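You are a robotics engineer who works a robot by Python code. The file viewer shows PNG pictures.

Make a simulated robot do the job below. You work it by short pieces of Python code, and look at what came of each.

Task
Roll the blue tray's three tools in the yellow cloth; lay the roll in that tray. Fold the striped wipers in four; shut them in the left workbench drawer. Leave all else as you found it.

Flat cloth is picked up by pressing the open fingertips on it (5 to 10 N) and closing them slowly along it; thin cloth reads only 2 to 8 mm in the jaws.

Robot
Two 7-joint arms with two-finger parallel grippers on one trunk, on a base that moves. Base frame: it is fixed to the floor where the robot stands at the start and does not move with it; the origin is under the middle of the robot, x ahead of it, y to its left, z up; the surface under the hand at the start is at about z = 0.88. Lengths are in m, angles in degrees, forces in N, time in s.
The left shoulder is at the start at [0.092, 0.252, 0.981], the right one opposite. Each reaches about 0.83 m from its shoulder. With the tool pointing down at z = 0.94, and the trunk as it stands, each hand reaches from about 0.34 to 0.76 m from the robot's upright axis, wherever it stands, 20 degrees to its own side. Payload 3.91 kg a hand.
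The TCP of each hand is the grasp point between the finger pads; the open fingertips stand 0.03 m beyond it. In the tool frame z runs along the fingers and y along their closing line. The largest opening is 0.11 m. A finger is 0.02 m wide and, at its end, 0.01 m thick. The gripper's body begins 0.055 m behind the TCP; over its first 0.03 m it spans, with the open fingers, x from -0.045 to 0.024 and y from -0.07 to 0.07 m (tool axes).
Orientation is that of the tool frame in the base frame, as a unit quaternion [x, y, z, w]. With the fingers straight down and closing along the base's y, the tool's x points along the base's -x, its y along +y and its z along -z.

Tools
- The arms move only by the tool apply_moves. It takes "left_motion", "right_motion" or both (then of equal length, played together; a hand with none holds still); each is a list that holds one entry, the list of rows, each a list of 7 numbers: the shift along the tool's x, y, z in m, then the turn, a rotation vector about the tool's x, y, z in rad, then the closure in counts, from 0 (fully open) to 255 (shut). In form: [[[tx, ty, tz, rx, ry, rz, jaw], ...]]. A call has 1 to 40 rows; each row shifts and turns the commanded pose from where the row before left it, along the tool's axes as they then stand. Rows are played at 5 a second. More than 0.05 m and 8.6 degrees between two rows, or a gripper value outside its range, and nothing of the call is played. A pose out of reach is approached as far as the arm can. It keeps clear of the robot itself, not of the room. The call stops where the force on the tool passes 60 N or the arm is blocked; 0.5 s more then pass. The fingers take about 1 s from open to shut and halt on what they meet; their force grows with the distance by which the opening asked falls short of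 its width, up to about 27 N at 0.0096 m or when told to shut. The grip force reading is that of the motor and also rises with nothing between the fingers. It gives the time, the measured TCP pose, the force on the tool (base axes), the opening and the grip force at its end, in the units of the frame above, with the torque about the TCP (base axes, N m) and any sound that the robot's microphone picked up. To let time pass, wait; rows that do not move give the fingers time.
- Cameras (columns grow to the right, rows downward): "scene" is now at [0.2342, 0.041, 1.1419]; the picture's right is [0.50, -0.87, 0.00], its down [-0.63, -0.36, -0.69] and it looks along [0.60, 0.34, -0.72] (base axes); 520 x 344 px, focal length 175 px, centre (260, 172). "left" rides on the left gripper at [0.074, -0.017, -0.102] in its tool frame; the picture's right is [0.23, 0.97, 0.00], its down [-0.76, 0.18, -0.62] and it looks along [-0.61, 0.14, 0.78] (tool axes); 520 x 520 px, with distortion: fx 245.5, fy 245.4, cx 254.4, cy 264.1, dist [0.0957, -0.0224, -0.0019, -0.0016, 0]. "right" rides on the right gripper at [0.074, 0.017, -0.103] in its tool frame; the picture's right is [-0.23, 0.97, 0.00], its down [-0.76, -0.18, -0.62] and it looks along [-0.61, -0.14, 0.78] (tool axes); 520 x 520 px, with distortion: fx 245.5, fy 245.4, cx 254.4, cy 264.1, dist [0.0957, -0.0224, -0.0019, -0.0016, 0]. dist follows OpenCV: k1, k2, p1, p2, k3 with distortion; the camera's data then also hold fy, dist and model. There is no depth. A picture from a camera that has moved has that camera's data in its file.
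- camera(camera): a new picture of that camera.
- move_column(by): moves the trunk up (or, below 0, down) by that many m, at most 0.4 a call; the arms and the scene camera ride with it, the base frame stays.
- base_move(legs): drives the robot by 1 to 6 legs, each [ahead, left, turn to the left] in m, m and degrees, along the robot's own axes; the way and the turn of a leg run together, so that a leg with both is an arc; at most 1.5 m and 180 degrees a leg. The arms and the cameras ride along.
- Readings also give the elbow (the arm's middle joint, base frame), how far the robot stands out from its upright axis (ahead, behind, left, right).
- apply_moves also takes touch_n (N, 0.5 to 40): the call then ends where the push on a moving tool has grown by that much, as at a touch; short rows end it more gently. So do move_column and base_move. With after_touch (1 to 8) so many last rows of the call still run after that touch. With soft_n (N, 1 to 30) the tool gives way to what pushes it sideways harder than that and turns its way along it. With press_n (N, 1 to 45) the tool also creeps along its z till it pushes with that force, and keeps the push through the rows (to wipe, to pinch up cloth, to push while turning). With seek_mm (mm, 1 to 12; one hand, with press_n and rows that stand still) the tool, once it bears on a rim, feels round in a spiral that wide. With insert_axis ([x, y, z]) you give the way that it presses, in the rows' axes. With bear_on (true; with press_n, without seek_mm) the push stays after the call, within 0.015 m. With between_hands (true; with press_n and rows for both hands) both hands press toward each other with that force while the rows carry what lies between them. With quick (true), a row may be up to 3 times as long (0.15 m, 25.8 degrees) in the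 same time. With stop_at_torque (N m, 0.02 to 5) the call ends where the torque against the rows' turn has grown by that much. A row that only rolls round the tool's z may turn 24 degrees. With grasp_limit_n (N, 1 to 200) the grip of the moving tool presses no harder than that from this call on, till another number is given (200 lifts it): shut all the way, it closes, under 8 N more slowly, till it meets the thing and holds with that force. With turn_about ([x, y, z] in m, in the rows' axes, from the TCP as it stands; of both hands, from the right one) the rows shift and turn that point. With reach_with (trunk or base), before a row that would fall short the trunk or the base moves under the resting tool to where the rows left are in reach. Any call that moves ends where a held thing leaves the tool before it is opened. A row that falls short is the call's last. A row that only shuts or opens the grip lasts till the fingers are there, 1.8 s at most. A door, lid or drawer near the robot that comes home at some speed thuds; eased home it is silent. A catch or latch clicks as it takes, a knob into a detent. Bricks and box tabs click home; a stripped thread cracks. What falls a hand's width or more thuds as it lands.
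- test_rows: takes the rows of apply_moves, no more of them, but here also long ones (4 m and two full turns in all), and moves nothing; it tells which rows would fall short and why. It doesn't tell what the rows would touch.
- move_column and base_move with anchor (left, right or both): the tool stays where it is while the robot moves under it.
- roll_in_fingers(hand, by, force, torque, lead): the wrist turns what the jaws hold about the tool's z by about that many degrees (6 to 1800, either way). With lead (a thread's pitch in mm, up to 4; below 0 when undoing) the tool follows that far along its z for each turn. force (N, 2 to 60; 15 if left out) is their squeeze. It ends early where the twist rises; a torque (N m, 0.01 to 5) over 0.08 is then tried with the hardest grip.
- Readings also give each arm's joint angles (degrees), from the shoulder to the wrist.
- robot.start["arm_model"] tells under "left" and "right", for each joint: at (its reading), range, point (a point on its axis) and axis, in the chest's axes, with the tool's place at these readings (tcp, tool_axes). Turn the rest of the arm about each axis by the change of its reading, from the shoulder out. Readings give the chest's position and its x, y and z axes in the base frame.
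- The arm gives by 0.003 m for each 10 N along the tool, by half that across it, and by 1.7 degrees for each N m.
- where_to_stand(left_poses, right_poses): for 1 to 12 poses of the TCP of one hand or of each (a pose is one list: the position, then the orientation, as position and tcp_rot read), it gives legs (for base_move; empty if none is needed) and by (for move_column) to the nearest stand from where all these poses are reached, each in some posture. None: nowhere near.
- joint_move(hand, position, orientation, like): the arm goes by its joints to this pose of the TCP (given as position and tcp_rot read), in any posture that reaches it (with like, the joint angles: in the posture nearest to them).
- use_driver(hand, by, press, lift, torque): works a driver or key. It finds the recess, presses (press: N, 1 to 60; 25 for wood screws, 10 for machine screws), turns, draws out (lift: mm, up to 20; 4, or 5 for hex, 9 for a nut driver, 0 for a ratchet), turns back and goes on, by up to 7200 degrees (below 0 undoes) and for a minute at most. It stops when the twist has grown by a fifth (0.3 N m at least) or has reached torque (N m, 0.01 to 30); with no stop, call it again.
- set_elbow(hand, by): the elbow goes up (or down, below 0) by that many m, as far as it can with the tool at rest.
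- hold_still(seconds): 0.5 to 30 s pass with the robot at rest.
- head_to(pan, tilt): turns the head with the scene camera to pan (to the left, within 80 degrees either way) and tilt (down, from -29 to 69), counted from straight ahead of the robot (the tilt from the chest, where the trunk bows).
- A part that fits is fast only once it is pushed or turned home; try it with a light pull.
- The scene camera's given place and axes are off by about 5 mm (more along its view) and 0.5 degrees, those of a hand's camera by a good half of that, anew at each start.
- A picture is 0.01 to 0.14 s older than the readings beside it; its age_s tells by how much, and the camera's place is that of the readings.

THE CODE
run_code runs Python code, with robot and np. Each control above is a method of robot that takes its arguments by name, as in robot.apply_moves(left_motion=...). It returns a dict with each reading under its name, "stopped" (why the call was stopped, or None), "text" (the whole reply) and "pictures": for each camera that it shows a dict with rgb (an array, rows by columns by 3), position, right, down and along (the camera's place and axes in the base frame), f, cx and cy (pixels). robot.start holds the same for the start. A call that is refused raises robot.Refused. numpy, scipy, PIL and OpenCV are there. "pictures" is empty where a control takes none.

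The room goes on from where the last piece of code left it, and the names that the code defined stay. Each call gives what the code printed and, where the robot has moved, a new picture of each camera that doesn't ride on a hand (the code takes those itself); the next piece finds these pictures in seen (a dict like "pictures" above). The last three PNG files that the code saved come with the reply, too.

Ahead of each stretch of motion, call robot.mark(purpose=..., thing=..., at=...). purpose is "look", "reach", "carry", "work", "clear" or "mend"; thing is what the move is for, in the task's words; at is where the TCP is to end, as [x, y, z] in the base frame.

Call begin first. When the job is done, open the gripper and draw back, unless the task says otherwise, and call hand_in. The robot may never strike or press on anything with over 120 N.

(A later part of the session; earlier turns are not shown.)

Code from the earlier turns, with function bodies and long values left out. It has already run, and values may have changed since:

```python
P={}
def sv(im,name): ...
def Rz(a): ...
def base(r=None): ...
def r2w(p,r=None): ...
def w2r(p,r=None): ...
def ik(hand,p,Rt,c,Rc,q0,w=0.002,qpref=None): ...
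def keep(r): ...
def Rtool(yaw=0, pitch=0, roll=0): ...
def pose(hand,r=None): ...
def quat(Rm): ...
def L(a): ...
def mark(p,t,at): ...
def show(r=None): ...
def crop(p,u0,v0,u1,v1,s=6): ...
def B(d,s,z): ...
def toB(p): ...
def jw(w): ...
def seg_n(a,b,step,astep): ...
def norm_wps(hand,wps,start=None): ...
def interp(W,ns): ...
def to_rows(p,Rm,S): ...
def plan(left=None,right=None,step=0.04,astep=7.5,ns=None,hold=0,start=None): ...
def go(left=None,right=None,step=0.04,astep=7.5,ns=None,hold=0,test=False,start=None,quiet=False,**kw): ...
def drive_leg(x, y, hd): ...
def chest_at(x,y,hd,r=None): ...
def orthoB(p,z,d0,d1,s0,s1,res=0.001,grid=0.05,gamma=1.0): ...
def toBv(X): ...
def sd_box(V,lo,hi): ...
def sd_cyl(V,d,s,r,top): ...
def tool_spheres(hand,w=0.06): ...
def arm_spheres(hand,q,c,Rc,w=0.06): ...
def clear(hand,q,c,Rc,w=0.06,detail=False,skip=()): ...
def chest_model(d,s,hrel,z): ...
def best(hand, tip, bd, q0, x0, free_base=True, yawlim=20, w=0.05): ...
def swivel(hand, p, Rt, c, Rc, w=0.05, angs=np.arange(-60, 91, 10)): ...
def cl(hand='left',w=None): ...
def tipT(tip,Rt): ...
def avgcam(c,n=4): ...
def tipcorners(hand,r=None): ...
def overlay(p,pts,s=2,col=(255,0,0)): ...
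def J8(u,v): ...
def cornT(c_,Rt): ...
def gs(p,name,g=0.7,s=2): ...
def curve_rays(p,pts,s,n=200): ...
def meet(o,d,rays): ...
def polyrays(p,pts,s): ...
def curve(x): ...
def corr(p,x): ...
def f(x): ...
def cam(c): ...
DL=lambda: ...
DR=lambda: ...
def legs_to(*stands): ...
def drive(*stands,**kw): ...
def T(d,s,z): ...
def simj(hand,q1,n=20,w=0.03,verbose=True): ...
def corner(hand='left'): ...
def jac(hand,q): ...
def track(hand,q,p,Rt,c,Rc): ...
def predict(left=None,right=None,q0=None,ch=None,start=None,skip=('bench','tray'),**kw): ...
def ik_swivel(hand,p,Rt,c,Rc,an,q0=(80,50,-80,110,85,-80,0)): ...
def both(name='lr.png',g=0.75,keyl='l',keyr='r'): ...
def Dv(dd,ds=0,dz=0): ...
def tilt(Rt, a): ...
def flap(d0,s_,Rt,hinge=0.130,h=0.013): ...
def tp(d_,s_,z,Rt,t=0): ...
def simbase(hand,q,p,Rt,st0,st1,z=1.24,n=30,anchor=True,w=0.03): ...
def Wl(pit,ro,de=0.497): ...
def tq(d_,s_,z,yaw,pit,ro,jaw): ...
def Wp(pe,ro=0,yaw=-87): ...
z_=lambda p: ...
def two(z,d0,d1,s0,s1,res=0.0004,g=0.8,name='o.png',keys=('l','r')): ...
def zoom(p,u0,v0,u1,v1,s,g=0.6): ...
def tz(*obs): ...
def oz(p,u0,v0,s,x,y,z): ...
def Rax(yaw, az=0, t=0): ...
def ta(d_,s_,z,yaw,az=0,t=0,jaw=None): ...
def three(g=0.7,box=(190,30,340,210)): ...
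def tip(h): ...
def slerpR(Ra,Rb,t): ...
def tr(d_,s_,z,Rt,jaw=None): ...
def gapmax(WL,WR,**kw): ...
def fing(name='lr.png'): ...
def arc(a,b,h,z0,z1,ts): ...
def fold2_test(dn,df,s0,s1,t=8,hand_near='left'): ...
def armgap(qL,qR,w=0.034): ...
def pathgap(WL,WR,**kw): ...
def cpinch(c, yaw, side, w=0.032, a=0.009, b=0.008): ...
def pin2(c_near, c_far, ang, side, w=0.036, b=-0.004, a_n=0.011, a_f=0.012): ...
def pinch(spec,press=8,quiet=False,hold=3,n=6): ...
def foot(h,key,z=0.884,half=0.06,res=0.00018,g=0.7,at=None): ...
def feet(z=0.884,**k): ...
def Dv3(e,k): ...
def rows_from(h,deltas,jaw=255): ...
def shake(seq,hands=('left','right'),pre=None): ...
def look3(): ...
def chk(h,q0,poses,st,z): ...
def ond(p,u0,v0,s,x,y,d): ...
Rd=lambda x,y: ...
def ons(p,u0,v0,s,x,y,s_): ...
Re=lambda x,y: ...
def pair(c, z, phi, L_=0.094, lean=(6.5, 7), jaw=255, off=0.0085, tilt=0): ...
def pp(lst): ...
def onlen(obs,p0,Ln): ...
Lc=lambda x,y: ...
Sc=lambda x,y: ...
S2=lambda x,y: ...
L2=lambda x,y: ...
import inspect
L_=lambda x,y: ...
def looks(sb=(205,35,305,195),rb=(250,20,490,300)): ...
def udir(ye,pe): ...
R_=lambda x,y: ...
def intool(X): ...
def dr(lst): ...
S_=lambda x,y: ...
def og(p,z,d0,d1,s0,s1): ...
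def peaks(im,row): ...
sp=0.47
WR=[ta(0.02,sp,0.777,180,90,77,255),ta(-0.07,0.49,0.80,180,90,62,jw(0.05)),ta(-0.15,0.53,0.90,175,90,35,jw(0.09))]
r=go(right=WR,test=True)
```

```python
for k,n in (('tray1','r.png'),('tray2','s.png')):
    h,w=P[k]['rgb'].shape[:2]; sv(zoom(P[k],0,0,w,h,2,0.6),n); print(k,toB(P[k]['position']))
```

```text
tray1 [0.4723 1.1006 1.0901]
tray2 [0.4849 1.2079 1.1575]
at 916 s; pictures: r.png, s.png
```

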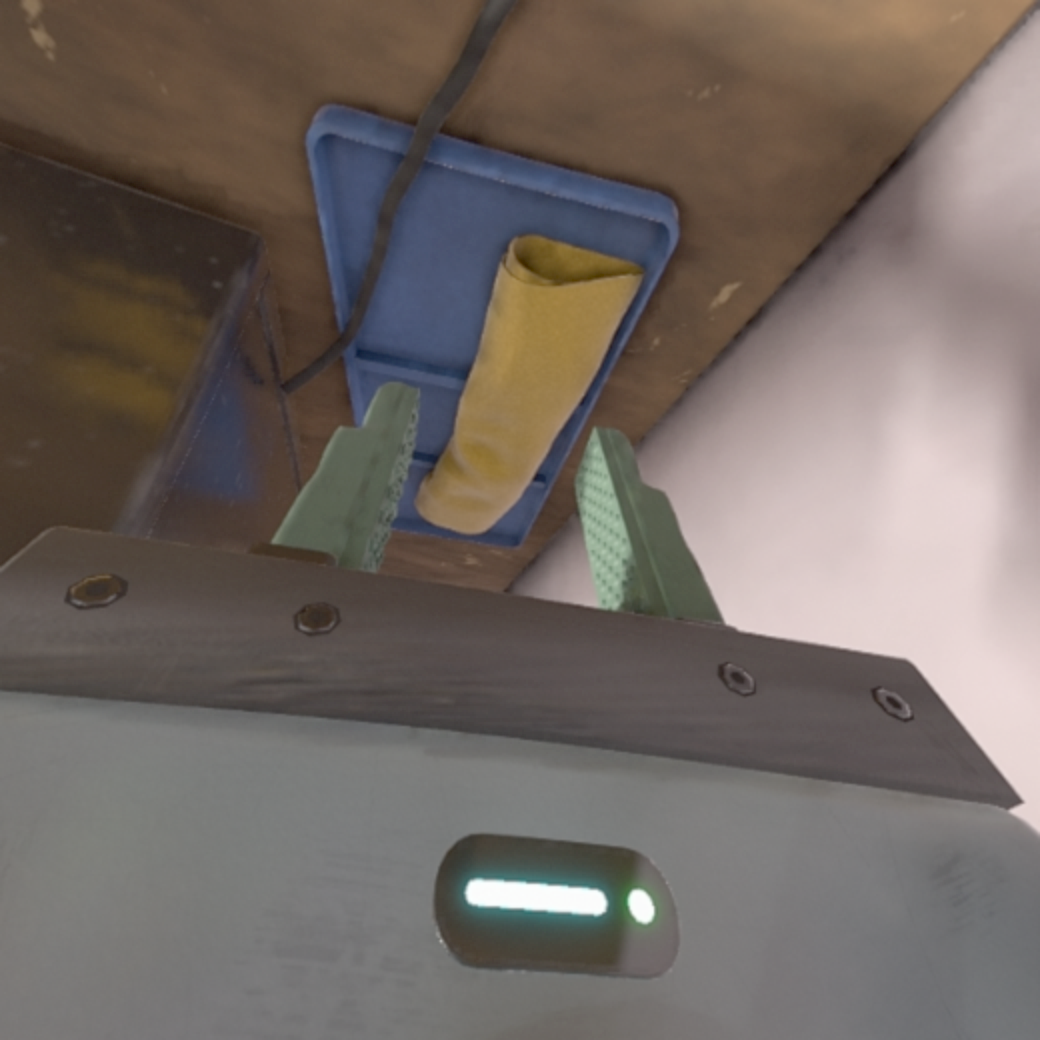

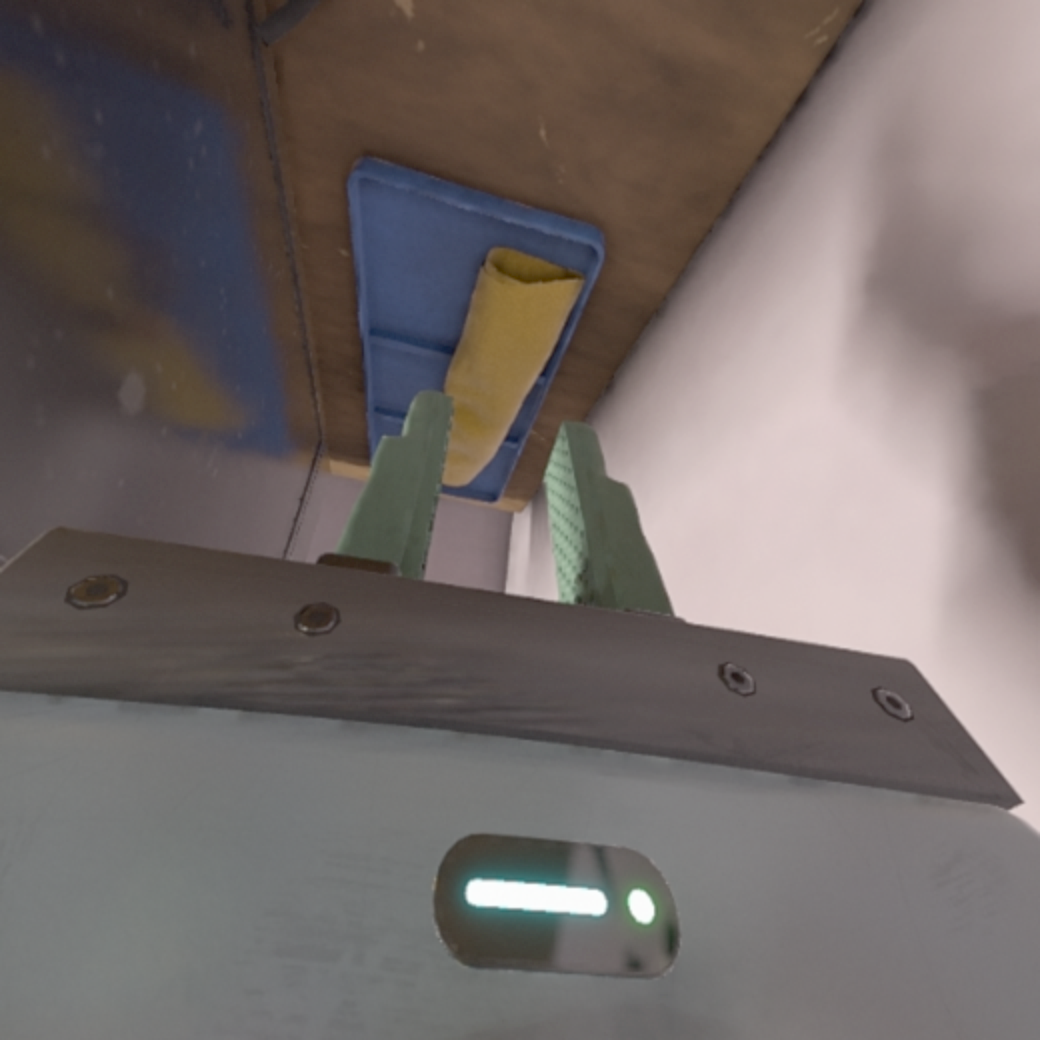

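Request:
hand_in()

```text
Handed in.
```

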